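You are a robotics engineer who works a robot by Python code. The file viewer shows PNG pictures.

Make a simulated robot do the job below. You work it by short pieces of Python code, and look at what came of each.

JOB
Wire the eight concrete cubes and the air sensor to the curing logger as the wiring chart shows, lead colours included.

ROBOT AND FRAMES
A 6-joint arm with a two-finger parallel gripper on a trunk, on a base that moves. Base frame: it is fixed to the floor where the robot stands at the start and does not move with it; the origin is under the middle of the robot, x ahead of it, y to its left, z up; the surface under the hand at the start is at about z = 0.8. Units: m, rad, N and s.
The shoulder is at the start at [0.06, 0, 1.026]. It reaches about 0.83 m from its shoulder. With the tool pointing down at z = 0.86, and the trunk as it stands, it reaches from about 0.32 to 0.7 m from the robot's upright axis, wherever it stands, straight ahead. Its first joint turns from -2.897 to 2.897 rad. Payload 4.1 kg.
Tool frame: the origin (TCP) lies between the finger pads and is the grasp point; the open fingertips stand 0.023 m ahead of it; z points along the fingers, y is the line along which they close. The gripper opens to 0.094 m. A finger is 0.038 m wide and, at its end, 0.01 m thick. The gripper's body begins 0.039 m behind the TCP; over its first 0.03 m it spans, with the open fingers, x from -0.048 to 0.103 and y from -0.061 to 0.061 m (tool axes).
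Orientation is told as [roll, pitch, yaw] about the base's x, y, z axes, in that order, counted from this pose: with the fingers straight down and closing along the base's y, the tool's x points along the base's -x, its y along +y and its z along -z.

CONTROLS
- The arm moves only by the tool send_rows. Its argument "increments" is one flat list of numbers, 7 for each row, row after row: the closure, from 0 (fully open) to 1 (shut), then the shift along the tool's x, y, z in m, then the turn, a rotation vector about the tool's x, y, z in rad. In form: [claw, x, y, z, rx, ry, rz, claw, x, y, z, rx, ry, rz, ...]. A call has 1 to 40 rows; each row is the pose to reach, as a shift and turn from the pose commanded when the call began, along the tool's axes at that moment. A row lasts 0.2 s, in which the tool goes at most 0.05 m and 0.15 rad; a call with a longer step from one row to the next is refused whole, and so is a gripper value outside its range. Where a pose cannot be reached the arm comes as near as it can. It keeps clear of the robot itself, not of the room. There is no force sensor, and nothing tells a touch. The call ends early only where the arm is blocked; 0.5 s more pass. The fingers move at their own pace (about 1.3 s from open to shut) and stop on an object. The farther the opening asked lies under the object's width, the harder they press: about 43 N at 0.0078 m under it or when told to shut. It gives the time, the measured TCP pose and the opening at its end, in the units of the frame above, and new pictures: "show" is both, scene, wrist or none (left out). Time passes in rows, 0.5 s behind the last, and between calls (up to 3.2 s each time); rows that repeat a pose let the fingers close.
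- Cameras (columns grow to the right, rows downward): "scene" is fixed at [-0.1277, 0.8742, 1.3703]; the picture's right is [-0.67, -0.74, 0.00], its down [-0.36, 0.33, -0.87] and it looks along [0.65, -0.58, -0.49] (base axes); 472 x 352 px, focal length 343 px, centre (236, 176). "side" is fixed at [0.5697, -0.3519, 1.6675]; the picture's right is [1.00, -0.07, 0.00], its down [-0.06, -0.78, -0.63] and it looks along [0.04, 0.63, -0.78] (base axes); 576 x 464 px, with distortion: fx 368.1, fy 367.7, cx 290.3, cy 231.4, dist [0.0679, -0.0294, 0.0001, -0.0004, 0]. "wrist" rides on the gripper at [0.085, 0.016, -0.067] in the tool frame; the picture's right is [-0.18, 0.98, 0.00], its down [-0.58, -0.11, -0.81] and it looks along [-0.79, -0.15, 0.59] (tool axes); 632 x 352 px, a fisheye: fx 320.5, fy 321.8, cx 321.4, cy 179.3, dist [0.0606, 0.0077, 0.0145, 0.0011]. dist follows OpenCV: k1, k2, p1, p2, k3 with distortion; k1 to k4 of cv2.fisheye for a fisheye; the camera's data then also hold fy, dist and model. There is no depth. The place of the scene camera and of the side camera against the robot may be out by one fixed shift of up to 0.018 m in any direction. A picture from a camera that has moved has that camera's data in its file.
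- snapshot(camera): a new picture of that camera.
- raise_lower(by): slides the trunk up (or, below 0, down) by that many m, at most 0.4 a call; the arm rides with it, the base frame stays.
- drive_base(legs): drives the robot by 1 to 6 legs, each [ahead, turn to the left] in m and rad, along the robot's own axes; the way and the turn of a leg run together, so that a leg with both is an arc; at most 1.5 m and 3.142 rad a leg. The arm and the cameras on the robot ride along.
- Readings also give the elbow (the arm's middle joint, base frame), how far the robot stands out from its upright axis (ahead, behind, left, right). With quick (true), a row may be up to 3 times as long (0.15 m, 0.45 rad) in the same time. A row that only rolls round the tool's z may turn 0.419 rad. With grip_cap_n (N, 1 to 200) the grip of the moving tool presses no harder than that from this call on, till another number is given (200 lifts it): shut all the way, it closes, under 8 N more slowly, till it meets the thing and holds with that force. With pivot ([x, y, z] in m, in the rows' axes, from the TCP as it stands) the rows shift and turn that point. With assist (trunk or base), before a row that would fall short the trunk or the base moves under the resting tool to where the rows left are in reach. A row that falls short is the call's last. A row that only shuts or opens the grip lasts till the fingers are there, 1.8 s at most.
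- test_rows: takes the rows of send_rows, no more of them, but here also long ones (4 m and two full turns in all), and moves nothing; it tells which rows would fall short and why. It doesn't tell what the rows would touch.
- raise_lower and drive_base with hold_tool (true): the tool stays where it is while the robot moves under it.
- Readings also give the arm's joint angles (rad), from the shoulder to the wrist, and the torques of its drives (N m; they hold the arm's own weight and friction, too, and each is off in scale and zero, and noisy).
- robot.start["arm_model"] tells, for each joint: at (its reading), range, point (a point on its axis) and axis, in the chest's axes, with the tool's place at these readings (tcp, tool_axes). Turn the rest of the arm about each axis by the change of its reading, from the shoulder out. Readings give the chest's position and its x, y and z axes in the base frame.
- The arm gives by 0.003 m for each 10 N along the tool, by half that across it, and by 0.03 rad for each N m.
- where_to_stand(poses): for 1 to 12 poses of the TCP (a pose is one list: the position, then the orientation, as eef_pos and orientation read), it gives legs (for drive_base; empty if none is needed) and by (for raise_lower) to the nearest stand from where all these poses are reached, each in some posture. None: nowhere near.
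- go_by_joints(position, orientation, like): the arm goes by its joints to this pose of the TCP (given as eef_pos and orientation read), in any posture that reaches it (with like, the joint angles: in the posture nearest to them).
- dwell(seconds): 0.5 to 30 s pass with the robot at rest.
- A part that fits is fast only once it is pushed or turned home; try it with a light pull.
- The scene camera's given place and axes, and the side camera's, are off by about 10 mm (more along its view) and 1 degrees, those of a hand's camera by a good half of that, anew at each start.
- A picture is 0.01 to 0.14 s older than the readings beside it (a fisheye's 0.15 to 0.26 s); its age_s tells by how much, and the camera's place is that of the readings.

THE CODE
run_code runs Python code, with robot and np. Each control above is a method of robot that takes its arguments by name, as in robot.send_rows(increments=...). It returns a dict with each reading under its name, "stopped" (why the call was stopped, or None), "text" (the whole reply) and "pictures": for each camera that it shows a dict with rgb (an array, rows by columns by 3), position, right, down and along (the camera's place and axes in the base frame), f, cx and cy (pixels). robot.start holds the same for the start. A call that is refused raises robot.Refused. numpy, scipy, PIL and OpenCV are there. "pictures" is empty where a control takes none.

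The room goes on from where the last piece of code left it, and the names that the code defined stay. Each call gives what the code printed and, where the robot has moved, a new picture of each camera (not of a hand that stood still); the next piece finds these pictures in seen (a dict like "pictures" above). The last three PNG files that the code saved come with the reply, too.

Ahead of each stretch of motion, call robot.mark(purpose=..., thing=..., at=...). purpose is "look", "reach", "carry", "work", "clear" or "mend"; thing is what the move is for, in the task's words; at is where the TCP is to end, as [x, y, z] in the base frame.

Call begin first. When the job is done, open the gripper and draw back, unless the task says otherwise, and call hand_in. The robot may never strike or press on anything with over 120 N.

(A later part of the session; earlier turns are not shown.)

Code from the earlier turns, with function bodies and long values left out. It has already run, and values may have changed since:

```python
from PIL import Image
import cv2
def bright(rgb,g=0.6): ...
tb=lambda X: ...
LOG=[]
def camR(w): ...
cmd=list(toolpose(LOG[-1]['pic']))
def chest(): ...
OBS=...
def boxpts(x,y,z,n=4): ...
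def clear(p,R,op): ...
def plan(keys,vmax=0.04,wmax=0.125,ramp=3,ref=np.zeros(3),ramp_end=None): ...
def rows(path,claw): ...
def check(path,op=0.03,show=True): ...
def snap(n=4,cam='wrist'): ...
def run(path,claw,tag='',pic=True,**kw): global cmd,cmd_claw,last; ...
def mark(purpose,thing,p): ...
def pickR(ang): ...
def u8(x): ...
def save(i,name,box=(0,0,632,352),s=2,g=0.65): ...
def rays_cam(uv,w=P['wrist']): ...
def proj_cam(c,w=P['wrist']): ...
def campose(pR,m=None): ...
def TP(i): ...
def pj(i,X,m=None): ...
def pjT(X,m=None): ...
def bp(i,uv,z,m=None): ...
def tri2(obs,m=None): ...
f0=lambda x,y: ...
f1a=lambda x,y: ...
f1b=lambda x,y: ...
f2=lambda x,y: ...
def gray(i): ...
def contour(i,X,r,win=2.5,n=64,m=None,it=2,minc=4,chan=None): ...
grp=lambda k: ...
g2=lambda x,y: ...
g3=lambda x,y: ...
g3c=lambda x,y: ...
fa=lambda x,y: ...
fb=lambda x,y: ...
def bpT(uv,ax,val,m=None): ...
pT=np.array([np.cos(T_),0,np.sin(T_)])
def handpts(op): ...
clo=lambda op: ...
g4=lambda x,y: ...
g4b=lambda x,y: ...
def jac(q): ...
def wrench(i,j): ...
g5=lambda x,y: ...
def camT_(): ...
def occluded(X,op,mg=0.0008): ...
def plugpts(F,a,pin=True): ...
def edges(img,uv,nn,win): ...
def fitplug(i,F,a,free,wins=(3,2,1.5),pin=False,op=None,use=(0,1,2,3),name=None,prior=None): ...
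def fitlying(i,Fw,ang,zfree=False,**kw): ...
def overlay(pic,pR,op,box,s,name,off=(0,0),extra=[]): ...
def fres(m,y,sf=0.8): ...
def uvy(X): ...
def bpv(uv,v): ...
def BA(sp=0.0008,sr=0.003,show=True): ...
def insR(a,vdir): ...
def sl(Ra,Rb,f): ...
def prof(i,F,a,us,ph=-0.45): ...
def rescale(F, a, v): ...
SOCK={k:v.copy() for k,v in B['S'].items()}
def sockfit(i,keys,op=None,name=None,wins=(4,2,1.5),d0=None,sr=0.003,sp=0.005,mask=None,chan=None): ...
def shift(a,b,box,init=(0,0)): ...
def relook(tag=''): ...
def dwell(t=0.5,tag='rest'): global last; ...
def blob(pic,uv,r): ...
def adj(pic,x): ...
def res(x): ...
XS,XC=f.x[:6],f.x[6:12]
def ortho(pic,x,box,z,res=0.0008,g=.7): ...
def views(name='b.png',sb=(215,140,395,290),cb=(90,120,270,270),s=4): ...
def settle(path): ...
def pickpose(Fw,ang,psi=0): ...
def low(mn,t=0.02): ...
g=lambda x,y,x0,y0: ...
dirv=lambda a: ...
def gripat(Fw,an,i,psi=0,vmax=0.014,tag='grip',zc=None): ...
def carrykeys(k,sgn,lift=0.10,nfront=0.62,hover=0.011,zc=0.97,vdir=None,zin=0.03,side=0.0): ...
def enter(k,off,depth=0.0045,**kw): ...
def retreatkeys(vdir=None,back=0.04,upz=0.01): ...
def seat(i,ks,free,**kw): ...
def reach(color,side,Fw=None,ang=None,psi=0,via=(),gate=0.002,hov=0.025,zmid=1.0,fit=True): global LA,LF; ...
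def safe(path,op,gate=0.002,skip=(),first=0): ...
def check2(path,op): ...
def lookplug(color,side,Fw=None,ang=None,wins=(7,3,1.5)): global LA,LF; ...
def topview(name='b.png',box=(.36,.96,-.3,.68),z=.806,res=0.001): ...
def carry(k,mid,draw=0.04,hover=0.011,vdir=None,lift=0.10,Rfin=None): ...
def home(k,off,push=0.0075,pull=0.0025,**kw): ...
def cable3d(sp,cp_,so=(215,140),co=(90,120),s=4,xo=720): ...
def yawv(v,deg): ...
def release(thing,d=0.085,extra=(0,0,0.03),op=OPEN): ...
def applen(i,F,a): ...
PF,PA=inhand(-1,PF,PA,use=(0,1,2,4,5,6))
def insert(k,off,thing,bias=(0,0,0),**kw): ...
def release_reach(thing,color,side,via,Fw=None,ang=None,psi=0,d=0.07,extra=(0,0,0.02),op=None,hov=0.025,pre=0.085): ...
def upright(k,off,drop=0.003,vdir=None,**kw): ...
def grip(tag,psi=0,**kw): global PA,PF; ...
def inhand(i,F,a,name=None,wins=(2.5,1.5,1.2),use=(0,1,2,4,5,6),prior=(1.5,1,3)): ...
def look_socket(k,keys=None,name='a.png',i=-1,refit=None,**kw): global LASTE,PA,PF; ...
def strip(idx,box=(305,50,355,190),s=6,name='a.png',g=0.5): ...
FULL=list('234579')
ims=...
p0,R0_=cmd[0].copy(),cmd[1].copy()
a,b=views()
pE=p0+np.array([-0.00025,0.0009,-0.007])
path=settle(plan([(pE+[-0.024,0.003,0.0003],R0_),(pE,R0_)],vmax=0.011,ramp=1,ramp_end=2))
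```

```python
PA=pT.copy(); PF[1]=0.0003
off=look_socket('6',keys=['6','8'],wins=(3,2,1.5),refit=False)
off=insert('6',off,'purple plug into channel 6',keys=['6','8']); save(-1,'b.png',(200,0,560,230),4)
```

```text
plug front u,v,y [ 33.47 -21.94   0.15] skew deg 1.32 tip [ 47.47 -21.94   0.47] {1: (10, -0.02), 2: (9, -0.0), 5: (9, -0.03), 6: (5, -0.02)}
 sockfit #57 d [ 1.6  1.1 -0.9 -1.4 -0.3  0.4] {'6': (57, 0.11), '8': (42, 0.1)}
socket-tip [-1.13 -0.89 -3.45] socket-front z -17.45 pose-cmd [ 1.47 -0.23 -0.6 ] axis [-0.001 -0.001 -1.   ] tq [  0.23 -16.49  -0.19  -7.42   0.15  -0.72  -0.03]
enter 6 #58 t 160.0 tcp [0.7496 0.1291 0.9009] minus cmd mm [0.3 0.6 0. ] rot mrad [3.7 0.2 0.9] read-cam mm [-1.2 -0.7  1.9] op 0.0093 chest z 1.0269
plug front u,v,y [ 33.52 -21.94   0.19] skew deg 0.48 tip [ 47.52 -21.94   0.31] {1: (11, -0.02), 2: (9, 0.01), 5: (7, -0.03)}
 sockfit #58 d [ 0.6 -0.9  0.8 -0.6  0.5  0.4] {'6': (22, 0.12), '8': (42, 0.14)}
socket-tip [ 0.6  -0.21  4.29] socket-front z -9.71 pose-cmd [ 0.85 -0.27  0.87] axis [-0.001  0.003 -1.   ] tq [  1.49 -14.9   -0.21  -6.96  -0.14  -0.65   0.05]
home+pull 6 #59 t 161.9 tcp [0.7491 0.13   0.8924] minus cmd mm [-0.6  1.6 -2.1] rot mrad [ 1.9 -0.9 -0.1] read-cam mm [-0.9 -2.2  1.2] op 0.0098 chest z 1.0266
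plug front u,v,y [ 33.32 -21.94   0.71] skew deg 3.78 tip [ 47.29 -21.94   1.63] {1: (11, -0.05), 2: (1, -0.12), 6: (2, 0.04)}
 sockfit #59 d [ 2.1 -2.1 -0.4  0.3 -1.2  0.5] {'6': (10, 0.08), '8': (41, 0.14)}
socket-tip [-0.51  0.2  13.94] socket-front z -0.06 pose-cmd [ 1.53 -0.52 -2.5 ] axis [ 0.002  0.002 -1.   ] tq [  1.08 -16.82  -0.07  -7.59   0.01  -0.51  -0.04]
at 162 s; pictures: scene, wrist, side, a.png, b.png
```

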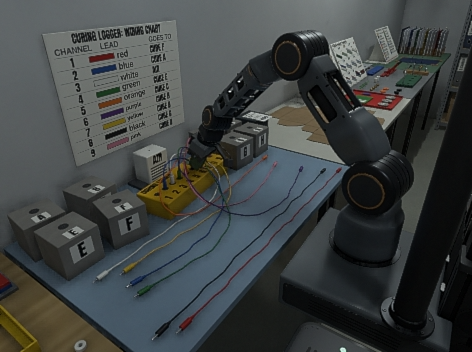

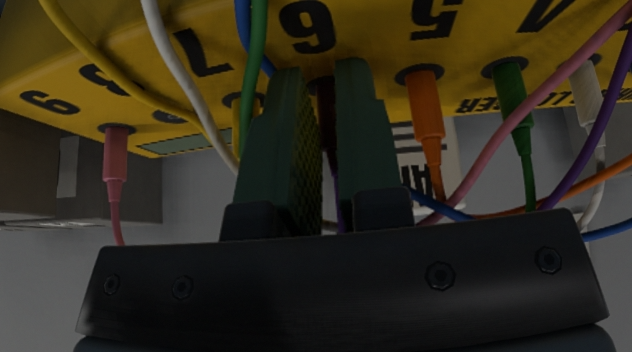

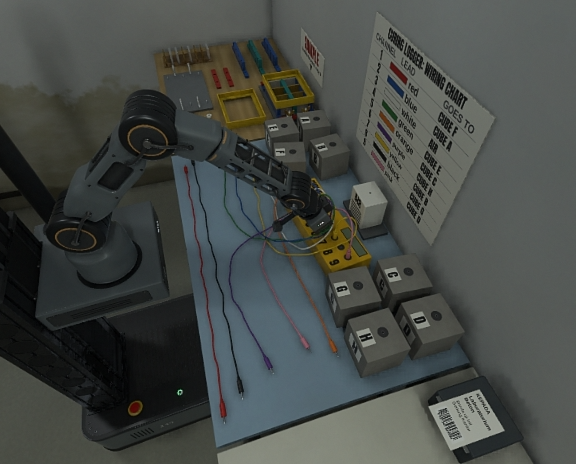

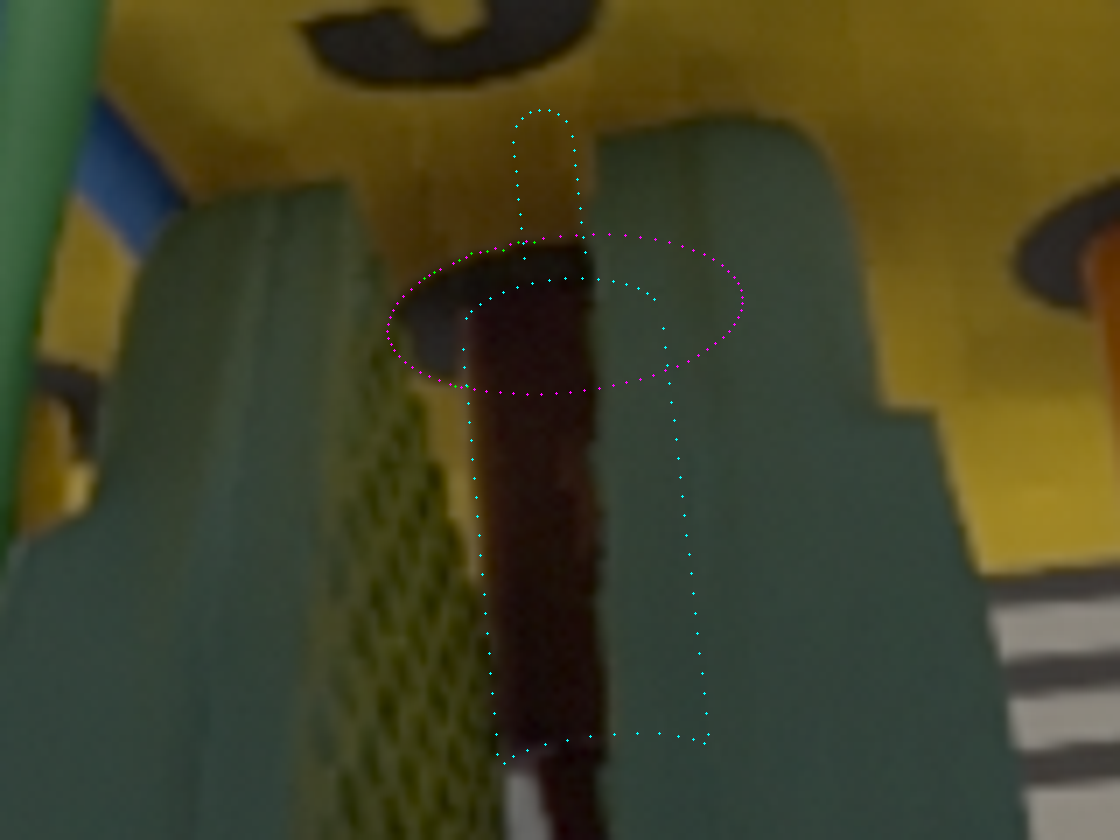

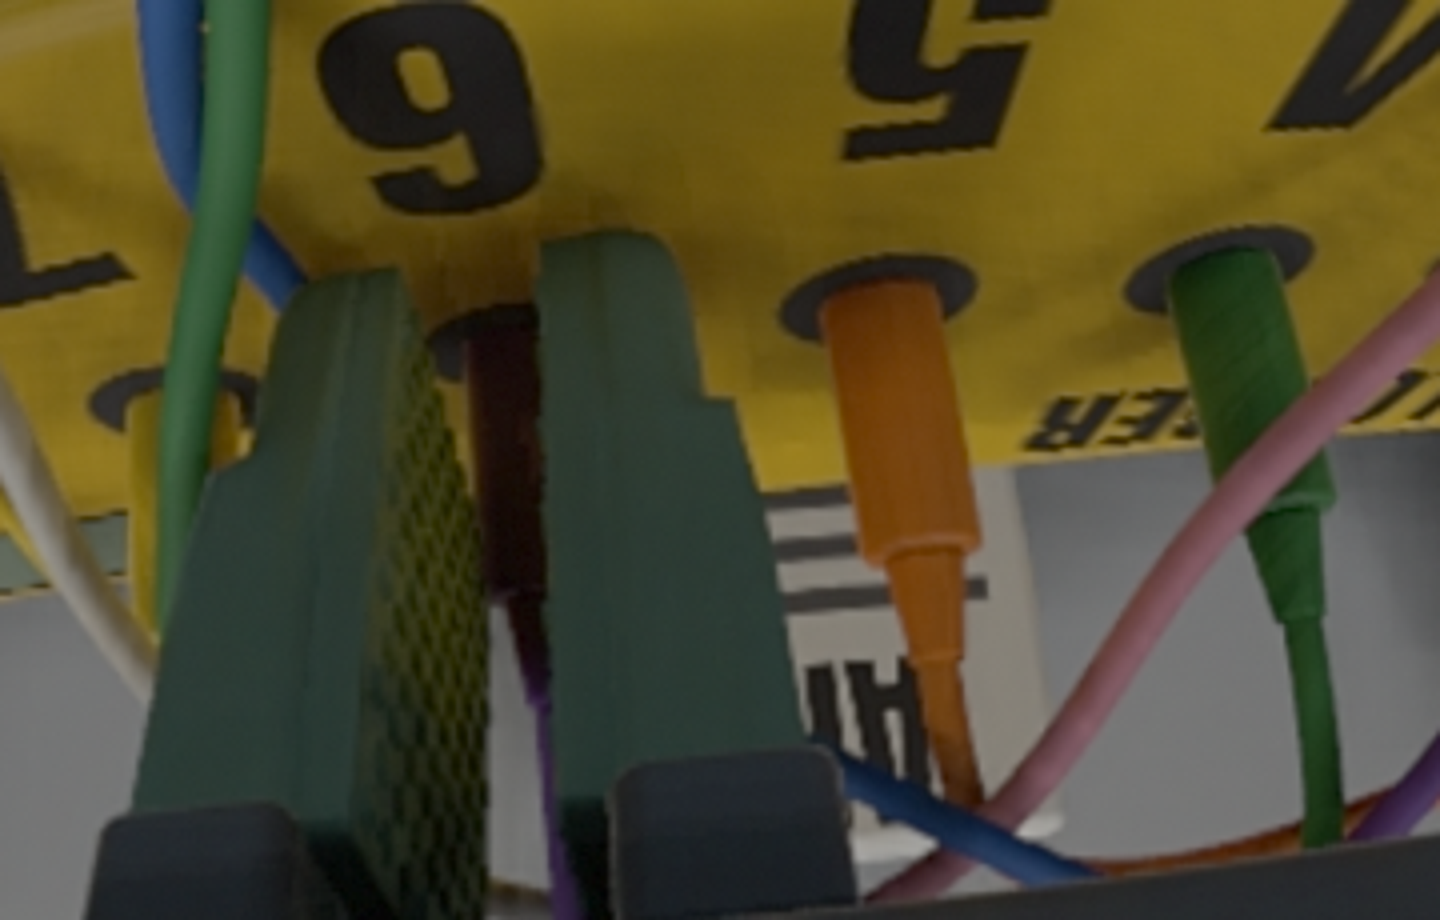

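```python
FULL.append('6')
Fw=(.449,.614); an=np.radians(90)
release_reach('purple plug in channel 6','black','L',via=[((.62,.22,1.01),.25),((.50,.46,.97),.78)],Fw=Fw,ang=an,extra=(-0.01,0,0.015))
OBS['p6']=(SOCK['6'][0],SOCK['6'][1],.0057,.0057,.8585+.035,0)
lookplug('black','L',Fw,an); a,b=views()
```

```text
24 {'fing-p5': 0.0187, 'fing-p7': 0.0181}
hover black L #60 t 168.3 tcp [0.4482 0.5799 0.8542] minus cmd mm [-0.8 -2.1 -0.4] rot mrad [-4.4  0.2  2.1] read-cam mm [-0.2  1.2  0.7] op 0.022 chest z 1.0269
plug [0.4469 0.6111 0.806 ] 89.3 [[ 31.4 -48.   -1.3]] {0: (22, -0.27), 1: (22, 0.24), 2: (16, 0.01)}
at 168 s; pictures: scene, wrist, side, a.png, b.png
```

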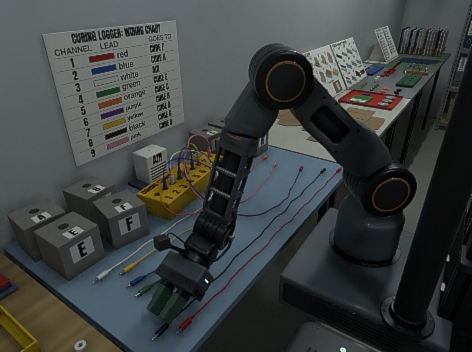

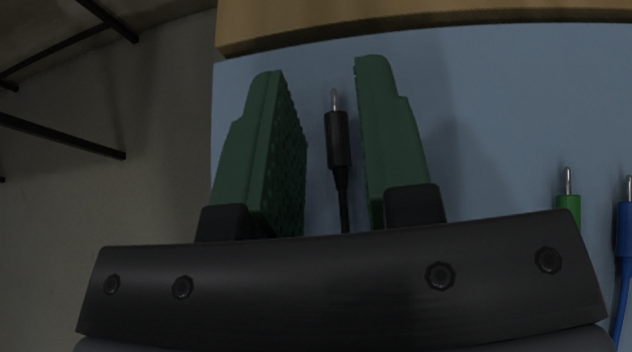

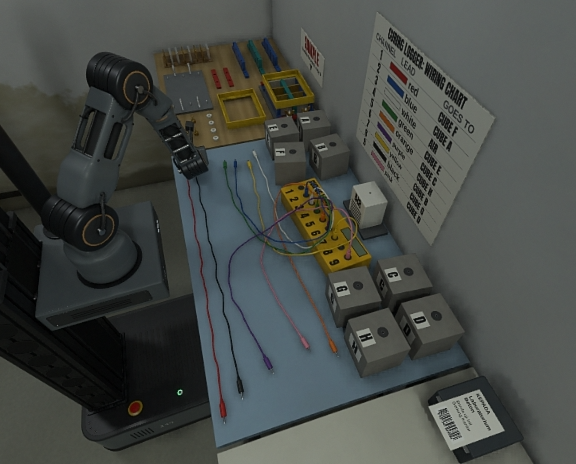

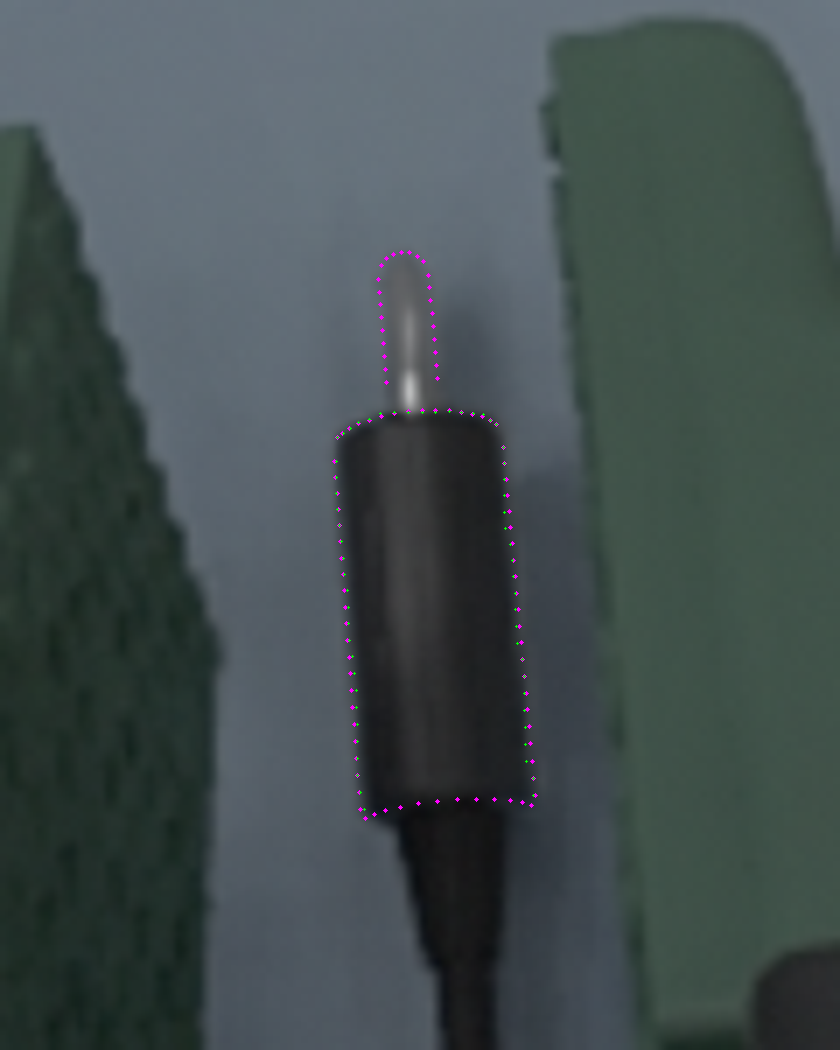

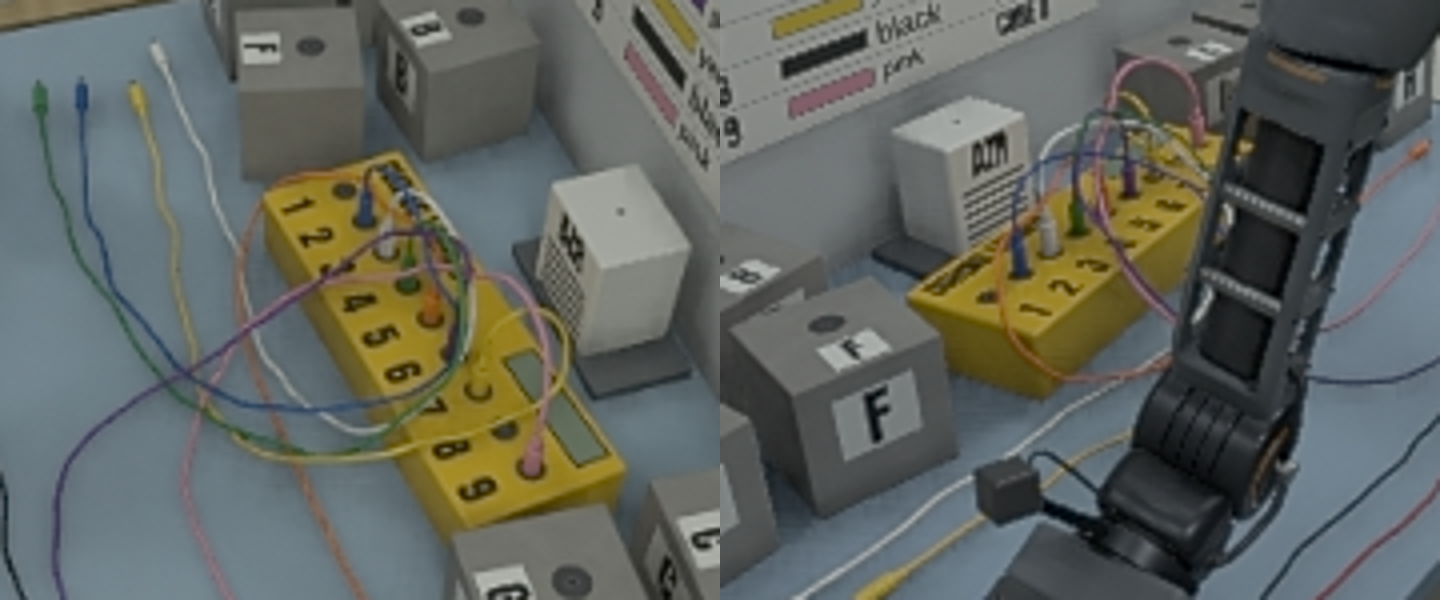

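```python
ims=[]
for i in (55,56,57,59):
    ims.append(np.array(Image.fromarray(bright(np.clip(LOG[i]['pic']['rgb'],0,255),.6)).crop((20,0,280,180)).resize((780,540),Image.BICUBIC)))
Image.fromarray(np.vstack([np.hstack(ims[:2]),np.hstack(ims[2:])])).save('a.png')
Image.fromarray(ortho(snap(10,'side'),XS,(.64,.9,-.02,.2),.8585,0.00025)).save('b.png')
print(tb(np.array(adj(a,XS)['position'])))
```

```text
[ 0.47466373 -0.46867231  1.6602102 ]
at 168 s; pictures: a.png, b.png
```

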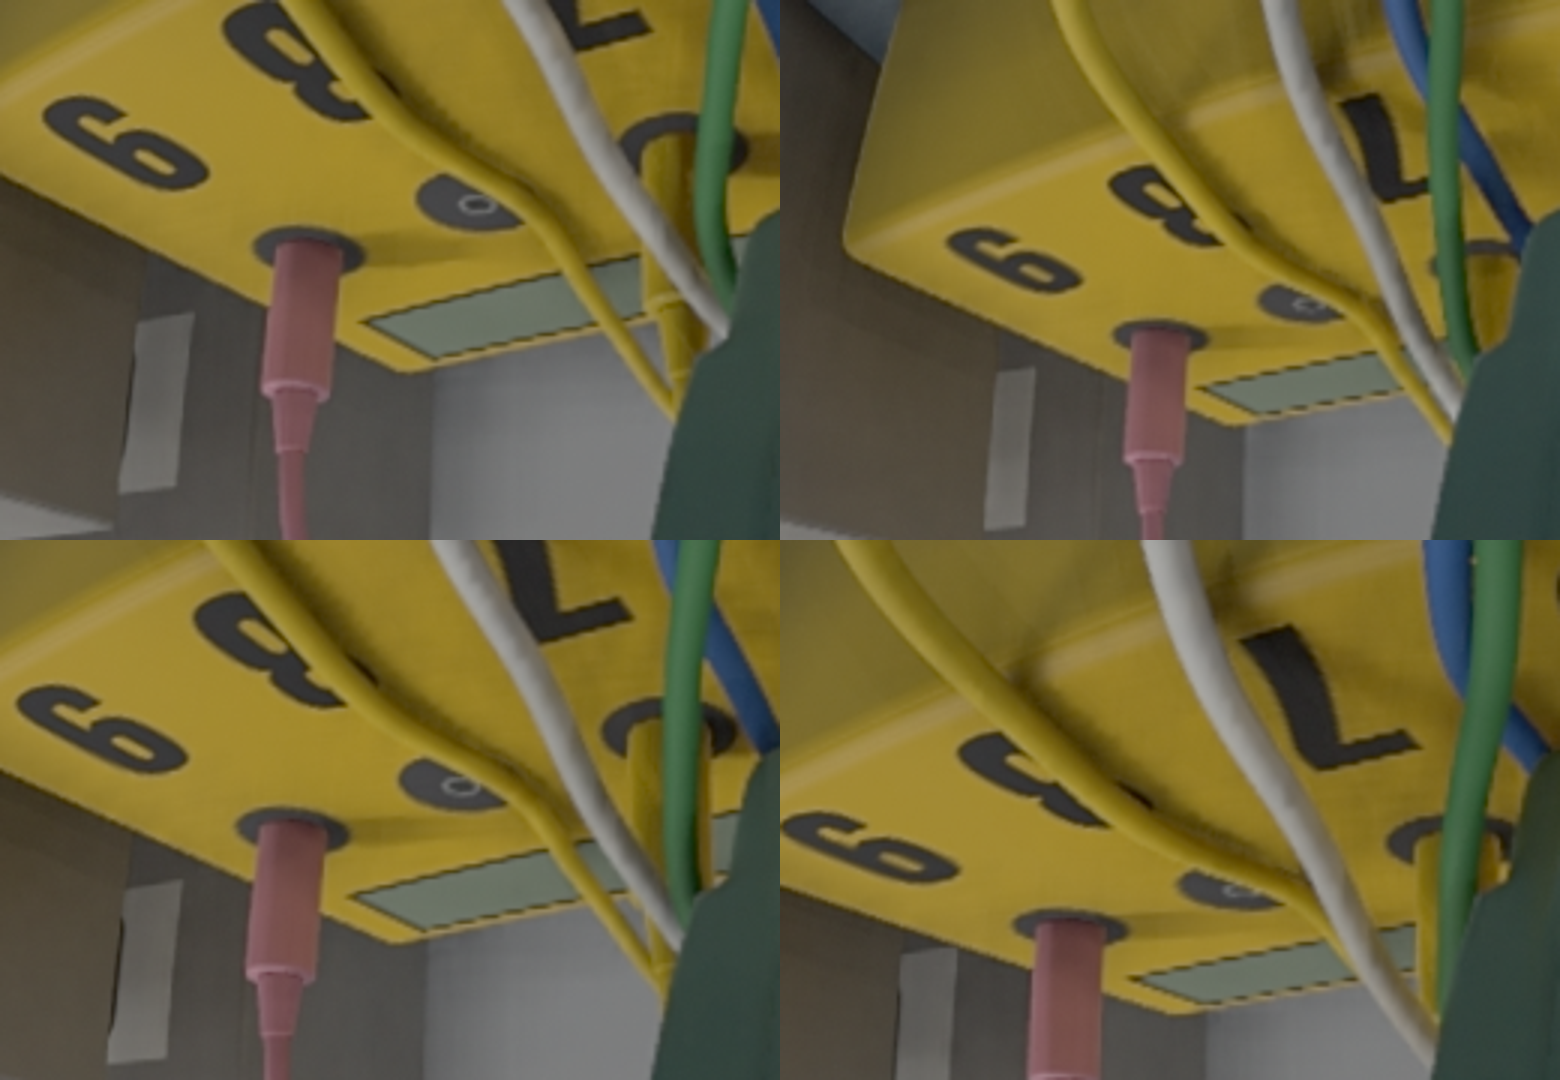

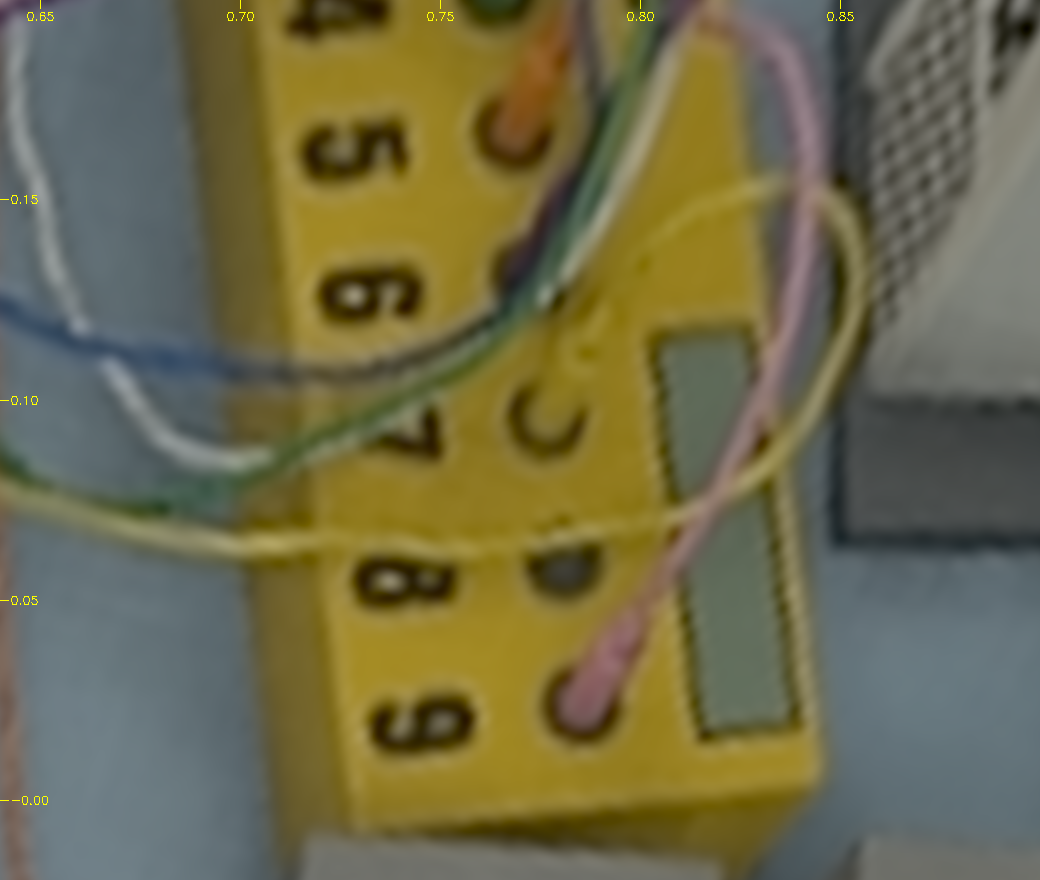

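```python
grip('grip black L')
SOCK['8s']=SOCK['8']+[-0.019,-0.010,0]
path,ph=carry('8s',[((.53,.44,.935),.55),((.565,.18,.935),.9),((.625,.06,.91),1),((.71,.043,.882),1)],hover=0.006)
safe(path,0.011,first=1)
mark('carry','black lead, plug to channel 8',ph+[0.019,0.01,-.02]); run(path,1.0,'hover ch8'); off=look_socket('8',keys=['8'],wins=(6,3,1.5)); a,b=views()
```

```text
grip black L #61 t 170.0 tcp [0.4462 0.5797 0.8274] minus cmd mm [-1.1 -1.6 -0.4] rot mrad [-1.8  0.3  2.9] read-cam mm [ 0.2 -0.8 -0.1] op 0.0098 chest z 1.0268
tq [  0.24 -14.13  -0.09  -2.95   0.07   0.77   0.02] before [  0.55 -14.27  -0.08  -3.69   0.19   0.79  -0.04]
v -21.7
plug front u,v,y [ 33.37 -21.72   0.04] skew deg -0.42 tip [ 47.37 -21.72  -0.06] {1: (11, 0.04), 2: (9, 0.0), 4: (3, -0.17), 5: (9, 0.02), 6: (7, -0.22)}
[[0.448, 0.637, 0.814], [0.445, 0.657, 0.886], [0.461, 0.619, 0.918], [0.505, 0.52, 0.932], [0.534, 0.413, 0.934], [0.548, 0.301, 0.934], [0.563, 0.192, 0.935], [0.598, 0.091, 0.923], [0.681, 0.045, 0.891], [0.746, 0.046, 0.87], [0.762, 0.05, 0.865]]
30 {'fing-p9': 0.0134}
hover ch8 #62 t 176.4 tcp [0.7409 0.0468 0.9122] minus cmd mm [ 0.5 -0.2  0.3] rot mrad [-3.  -0.7 -1.2] read-cam mm [-0.8 -0.9  1.4] op 0.0098 chest z 1.0268
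plug front u,v,y [ 33.32 -21.72   0.26] skew deg 1.29 tip [ 47.32 -21.72   0.57] {1: (10, -0.03), 2: (9, 0.03), 5: (9, 0.07), 6: (5, -0.1)}
 sockfit #62 d [13.7  1.9 -8.2  0.4  0.1  0. ] {'8': (19, 0.15)}
socket-tip [4.85 7.96 1.9 ] socket-front z -12.10 pose-cmd [14.18  1.63 -7.95] axis [-0.002  0.02  -1.   ] tq [  0.43 -17.23  -0.12  -7.01   0.19  -0.56  -0.01]
at 177 s; pictures: scene, wrist, side, a.png, b.png
```

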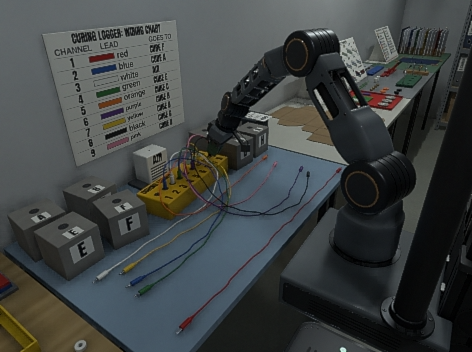

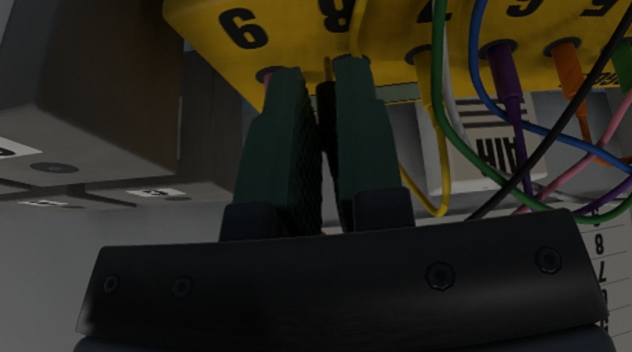

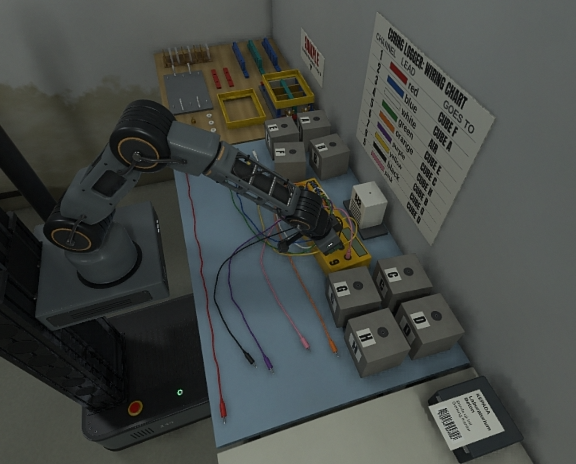

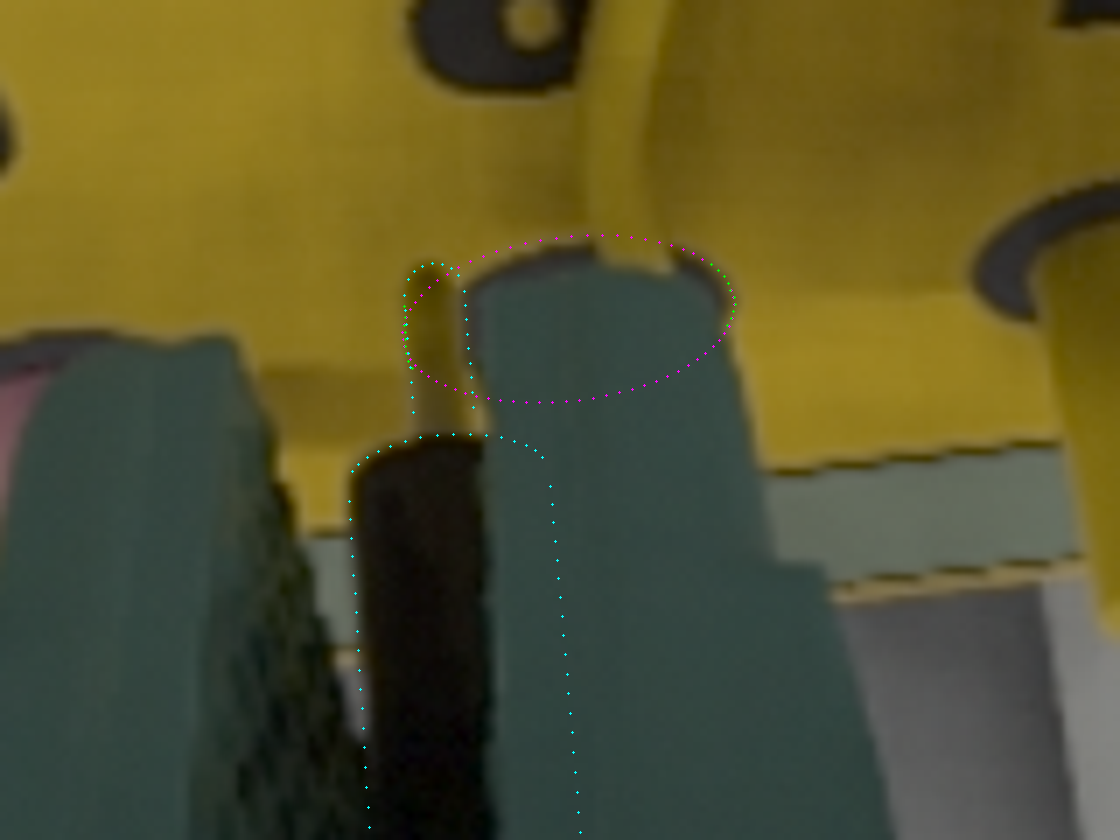

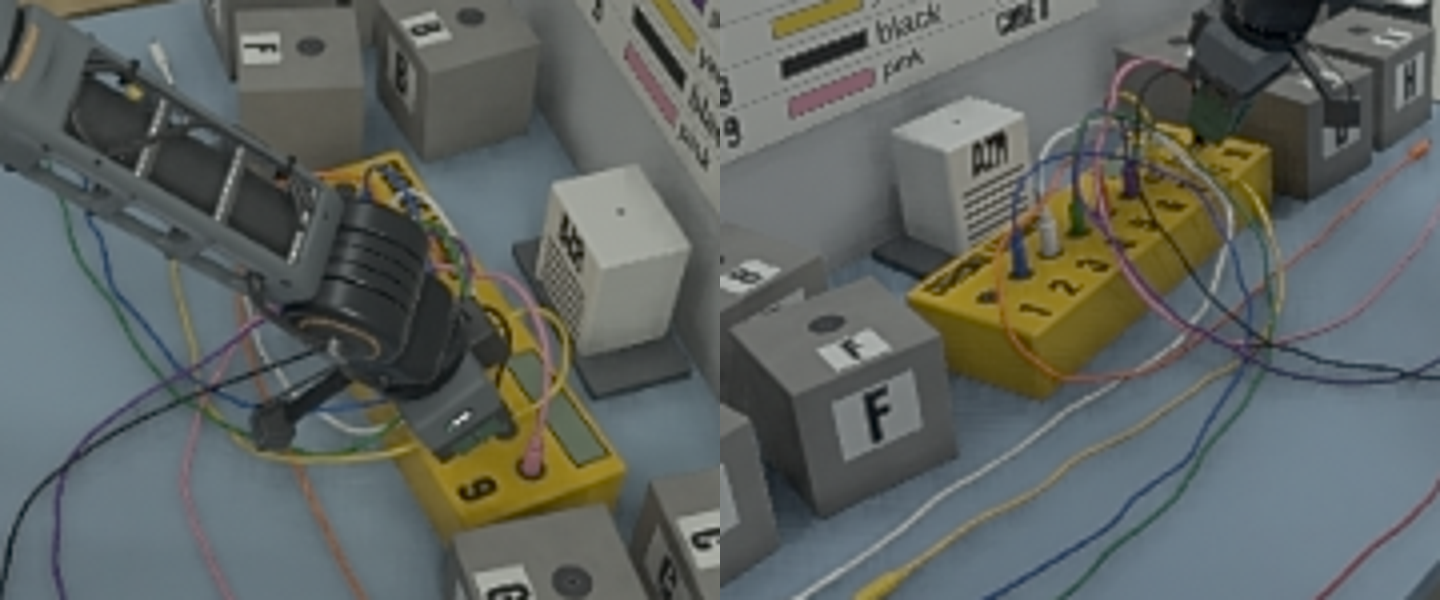

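```python
def plugmask(i,ks=None,extra=None):
    M=np.zeros((352,632),np.uint8); a=np.arange(24)*np.pi/12; U=np.stack([np.cos(a),np.sin(a),0*a],1)*0.0057
    for k in (FULL if ks is None else ks):
        X=np.vstack([SOCK[k]+U,SOCK[k]+U+[0,0,.026]]); c,R=campose(TP(i))
        if (((X-c)@R)[:,2]<0.02).any(): continue
        cv2.fillConvexPoly(M,cv2.convexHull(np.round(pj(i,X)).astype(np.int32)),1)
    M=cv2.dilate(M,np.ones((9,9),np.uint8))
    if extra is not None:
        for x0,y0,x1,y1 in extra: M[y0:y1,x0:x1]=1
    return lambda uv:M[np.clip(uv[:,1].round().astype(int),0,351),np.clip(uv[:,0].round().astype(int),0,631)]==0
PA=pT.copy(); PF[1]=0.0002
off=look_socket('8',keys=['7','6','5','9'],wins=(5,2.5,1.5),mask=plugmask(62,extra=[(428,0,452,120)]),refit=False,sp=0.002); save(62,'b.png',(200,0,632,230),3.4)
```

```text
plug front u,v,y [ 33.32 -21.72   0.26] skew deg 1.29 tip [ 47.32 -21.72   0.57] {1: (10, -0.03), 2: (9, 0.03), 5: (9, 0.07), 6: (5, -0.1)}
 sockfit #62 d [ 1.2 -0.4 -0.8 -0.2  0.7  2.2] {'7': (13, 0.07), '6': (27, 0.11), '5': (30, 0.08), '9': (20, 0.1)}
socket-tip [17.42 10.52 -5.53] socket-front z -19.53 pose-cmd [ 1.61 -0.59 -0.51] axis [-0.    -0.003 -1.   ] tq [  0.43 -17.23  -0.12  -7.01   0.19  -0.56  -0.01]
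at 177 s; pictures: a.png, b.png
```

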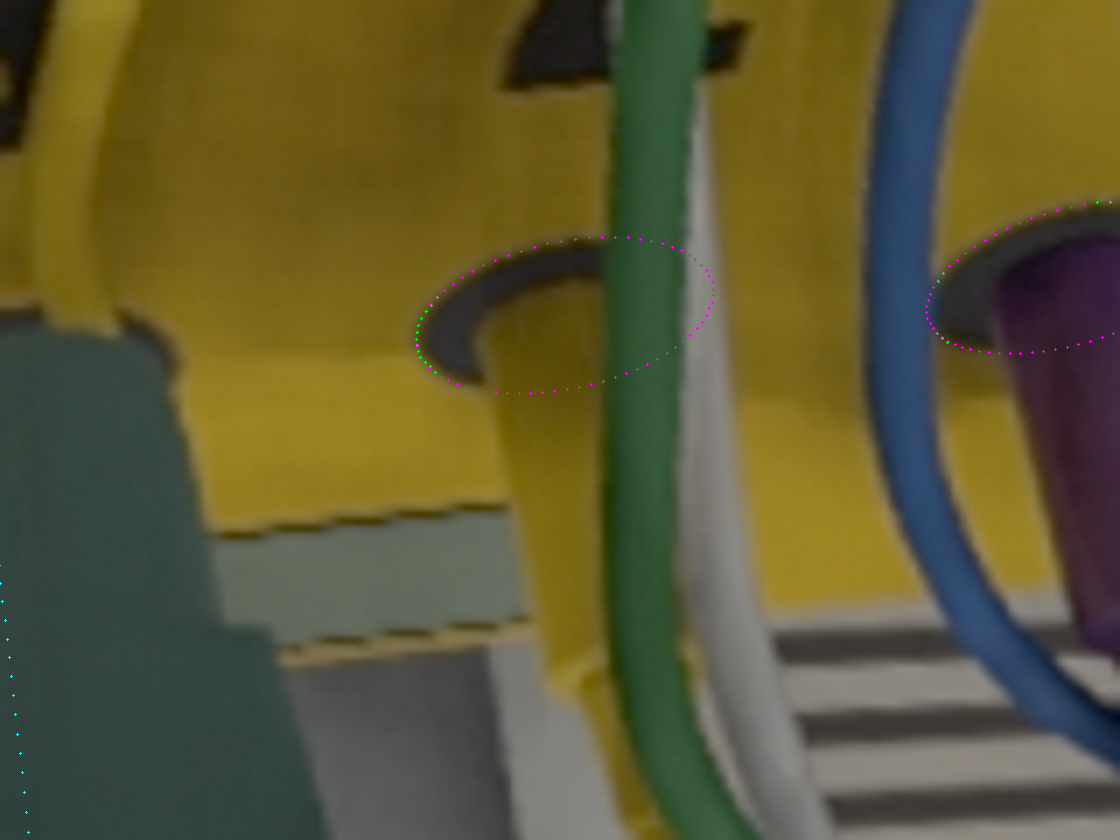

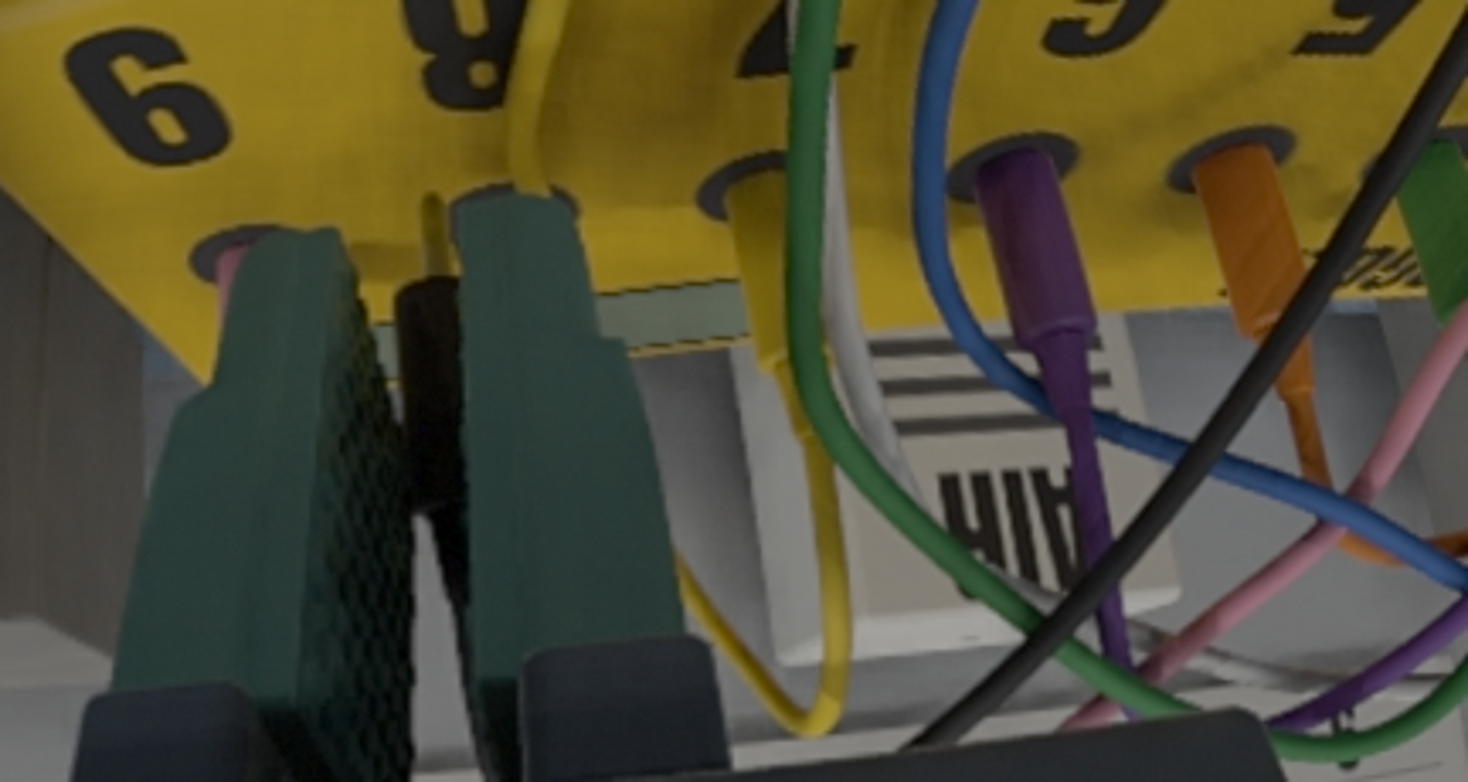

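```python
cs=tb(np.array(adj(a,XS)['position']))
W=[(200+545/3.4,10/3.4),(200+530/3.4,70/3.4),(200+525/3.4,130/3.4),(200+530/3.4,185/3.4)]
for h in (0.002,0.005,0.008,0.012):
    X=bp(62,np.array(W),.8585+h)+[.0012,-.0004,0]
    S=np.array([(.72,.0645,.8585),(.74,.0635,.8585),(.76,.0625,.8585),(.78,.0655,.8585)]); S=S+(cs-S)*h/(cs[2]-.8585)
    print(h,X[:,:2].round(4).tolist(),S[:,:2].round(4).tolist())
```

```text
0.002 [[0.7365, 0.0623], [0.7464, 0.0611], [0.7582, 0.061], [0.7709, 0.0621]] [[0.7194, 0.0632], [0.7393, 0.0622], [0.7593, 0.0612], [0.7792, 0.0642]]
0.005 [[0.7329, 0.0617], [0.7425, 0.0606], [0.7537, 0.0604], [0.7659, 0.0615]] [[0.7185, 0.0612], [0.7383, 0.0602], [0.7582, 0.0592], [0.7781, 0.0622]]
0.008 [[0.7293, 0.0611], [0.7385, 0.0601], [0.7492, 0.0599], [0.761, 0.061]] [[0.7176, 0.0592], [0.7374, 0.0582], [0.7572, 0.0572], [0.777, 0.0602]]
0.012 [[0.7245, 0.0604], [0.7331, 0.0594], [0.7433, 0.0592], [0.7543, 0.0602]] [[0.7163, 0.0565], [0.736, 0.0555], [0.7557, 0.0545], [0.7754, 0.0575]]
at 177 s; pictures: none, as the robot has not moved
```

```python
R0_=cmd[1].copy(); pS=cmd[0]+off   # command that puts the tip on the socket
keys=[(pS+[-0.017,-0.0075,0.0012],R0_),(pS+[-0.017,-0.002,0.0007],R0_),(pS+[-0.017,0.010,0.0007],R0_),(pS+[-0.017,0.021,0.0007],R0_)]
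pa=plan(keys,vmax=0.007,ramp=1,ramp_end=1)
sv=[c.copy() for c in cmd]; cmd=[pa[-1][0].copy(),R0_]
pb=plan([(pS+[-0.011,0.006,0.004],R0_),(pS+[0,0,0.005],R0_)],vmax=0.009,ramp=1,ramp_end=1); cmd=sv
path=settle(settle(pa)+pb); safe(path,0.011,gate=0.001)
mark('work','yellow lead, nudged off socket 8',path[-1][0]); run(path,1.0,'nudge ch8')
off=look_socket('8',keys=['8','7','6','9'],wins=(5,2.5,1.5),mask=plugmask(-1),refit=False,sp=0.002); save(-1,'b.png',(200,0,632,230),3.4)
```

```text
13 rows; ik err 0.0000 max dq [0.01 0.02 0.03 0.01 0.02 0.02] q5 min 0.44 q end [ 0.32  0.67  1.56  0.39  0.5  -0.72] {'fing-log': 0.0179, 'fing-p7': 0.0046, 'fing-p9': 0.0127}
nudge ch8 #63 t 179.8 tcp [0.7574 0.0566 0.9109] minus cmd mm [-0.4 -0.9 -0.4] rot mrad [-3.1  1.5 -1.6] read-cam mm [-0.7 -0.8  0.9] op 0.0098 chest z 1.0268
plug front u,v,y [ 33.2  -21.72   0.18] skew deg 0.96 tip [ 47.19 -21.72   0.42] {1: (10, 0.02), 2: (9, 0.15), 5: (9, 0.06), 6: (7, -0.17)}
 sockfit #63 d [ 1.  -0.3 -0.3 -0.3 -0.2  2.1] {'8': (55, 0.16), '7': (29, 0.11), '6': (44, 0.08), '9': (48, 0.11)}
socket-tip [ 1.11  0.63 -4.73] socket-front z -18.73 pose-cmd [ 0.55 -1.2  -0.75] axis [-0.001 -0.003 -1.   ] tq [  0.15 -17.25  -0.13  -7.3    0.2   -0.57  -0.01]
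at 180 s; pictures: scene, wrist, side, a.png, b.png
```

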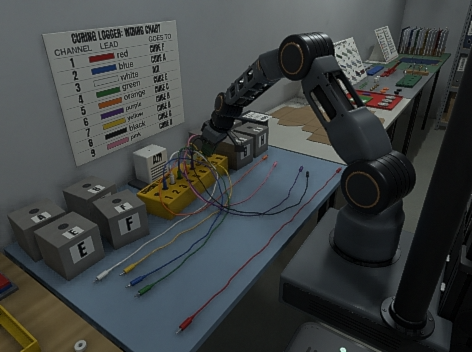

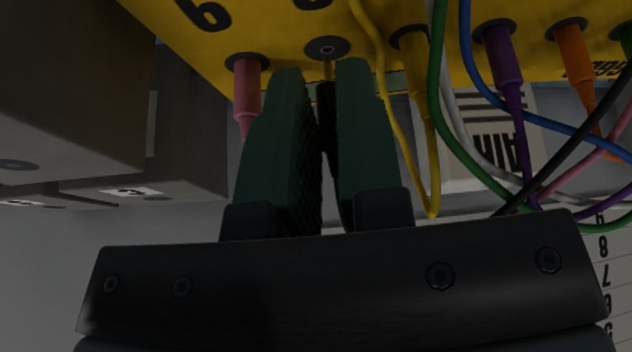

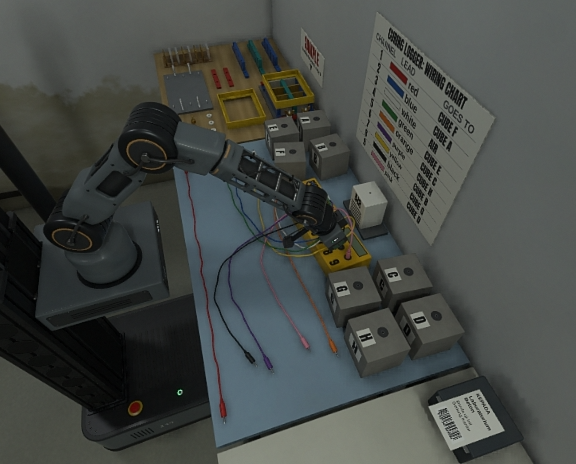

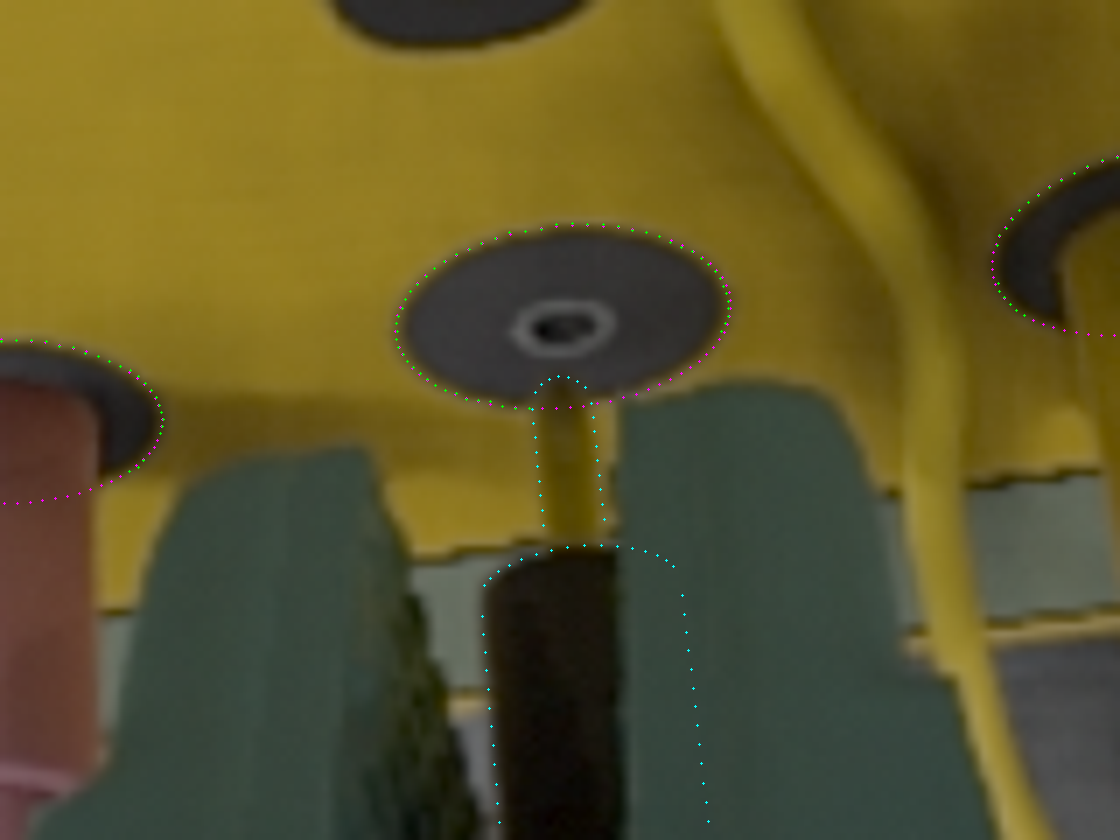

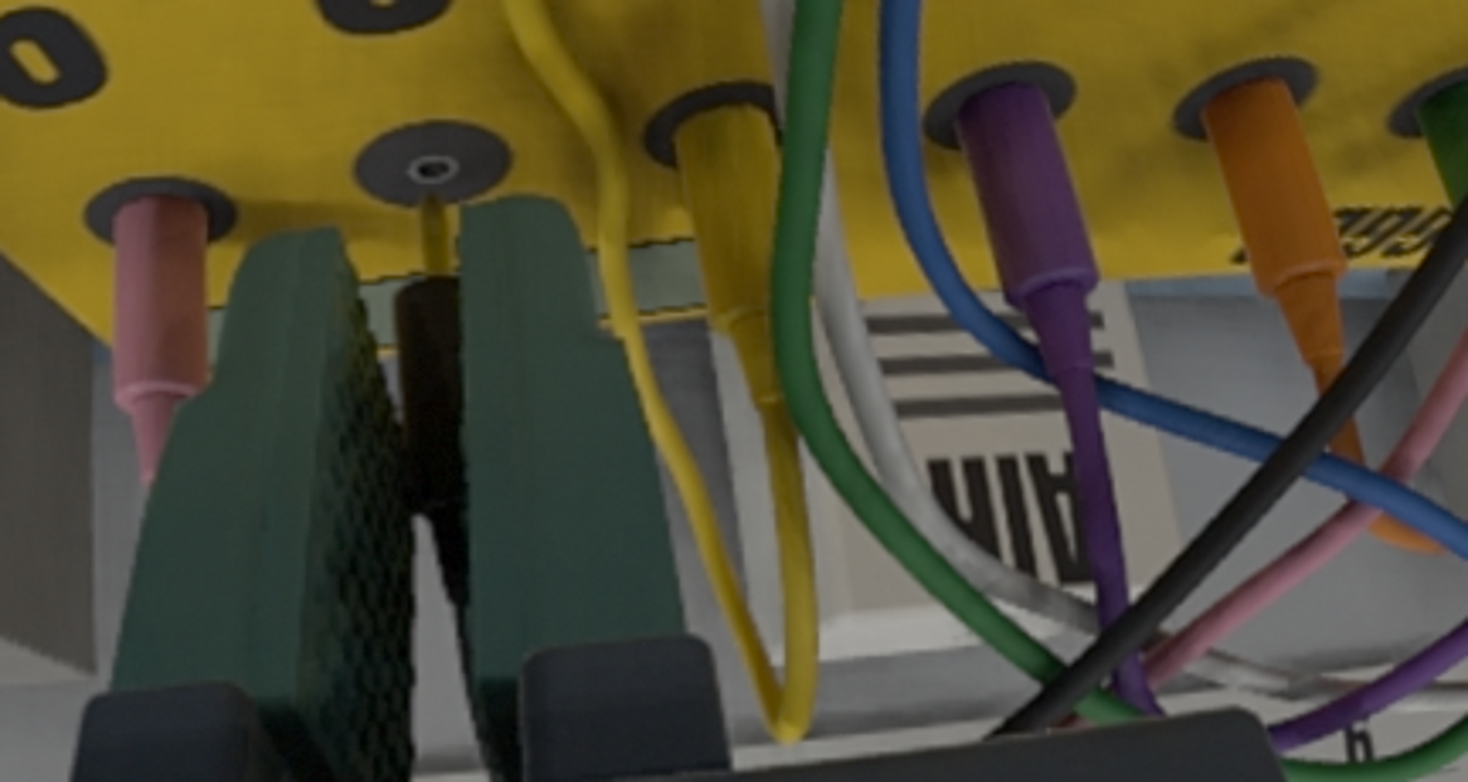

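```python
PM=lambda uv: plugmask(len(LOG)-1)(uv)
off=insert('8',off,'black plug into channel 8',keys=['8','7','6','9'],mask=PM,sp=0.002); save(-1,'b.png',(200,0,632,230),3.4)
```

```text
enter 8 #64 t 181.2 tcp [0.758  0.0575 0.9033] minus cmd mm [-1.  -0.7  2.6] rot mrad [-2.6 -2.8  1.4] read-cam mm [-1.1 -0.9 -1.3] op 0.0098 chest z 1.0269
plug front u,v,y [ 33.34 -21.72   0.17] skew deg -0.28 tip [ 47.34 -21.72   0.1 ] {1: (11, 0.02), 2: (9, 0.0), 5: (6, 0.25)}
 sockfit #64 d [ 1.8 -0.6 -1.3 -0.5  1.7  1.4] {'8': (27, 0.13), '7': (22, 0.14), '6': (30, 0.12), '9': (33, 0.11)}
socket-tip [-0.31 -0.02  3.83] socket-front z -10.17 pose-cmd [ 0.76 -1.24  1.25] axis [ 0.001 -0.003 -1.   ] tq [  0.26 -14.76  -0.1   -6.36   0.17  -0.3   -0.04]
home+pull 8 #65 t 183.2 tcp [0.7585 0.0571 0.8948] minus cmd mm [-0.4 -1.   0.4] rot mrad [-5.1  1.4 -1.1] read-cam mm [-0.9  0.3 -0.7] op 0.0098 chest z 1.0265
plug front u,v,y [ 33.39 -21.72   0.62] skew deg 3.13 tip [ 47.37 -21.72   1.38] {1: (10, -0.01), 2: (1, 0.0)}
 sockfit #65 d [ 1.  -0.1 -2.9  1.1 -7.5  1.6] {'8': (10, 0.16), '7': (16, 0.11), '6': (20, 0.1), '9': (17, 0.05)}
socket-tip [-0.32 -0.05 13.86] socket-front z -0.14 pose-cmd [ 0.68 -1.11 -2.47] axis [ 0.006 -0.004 -1.   ] tq [ -0.96 -17.99  -0.1   -8.31   0.31  -0.55   0.04]
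at 183 s; pictures: scene, wrist, side, a.png, b.png
```

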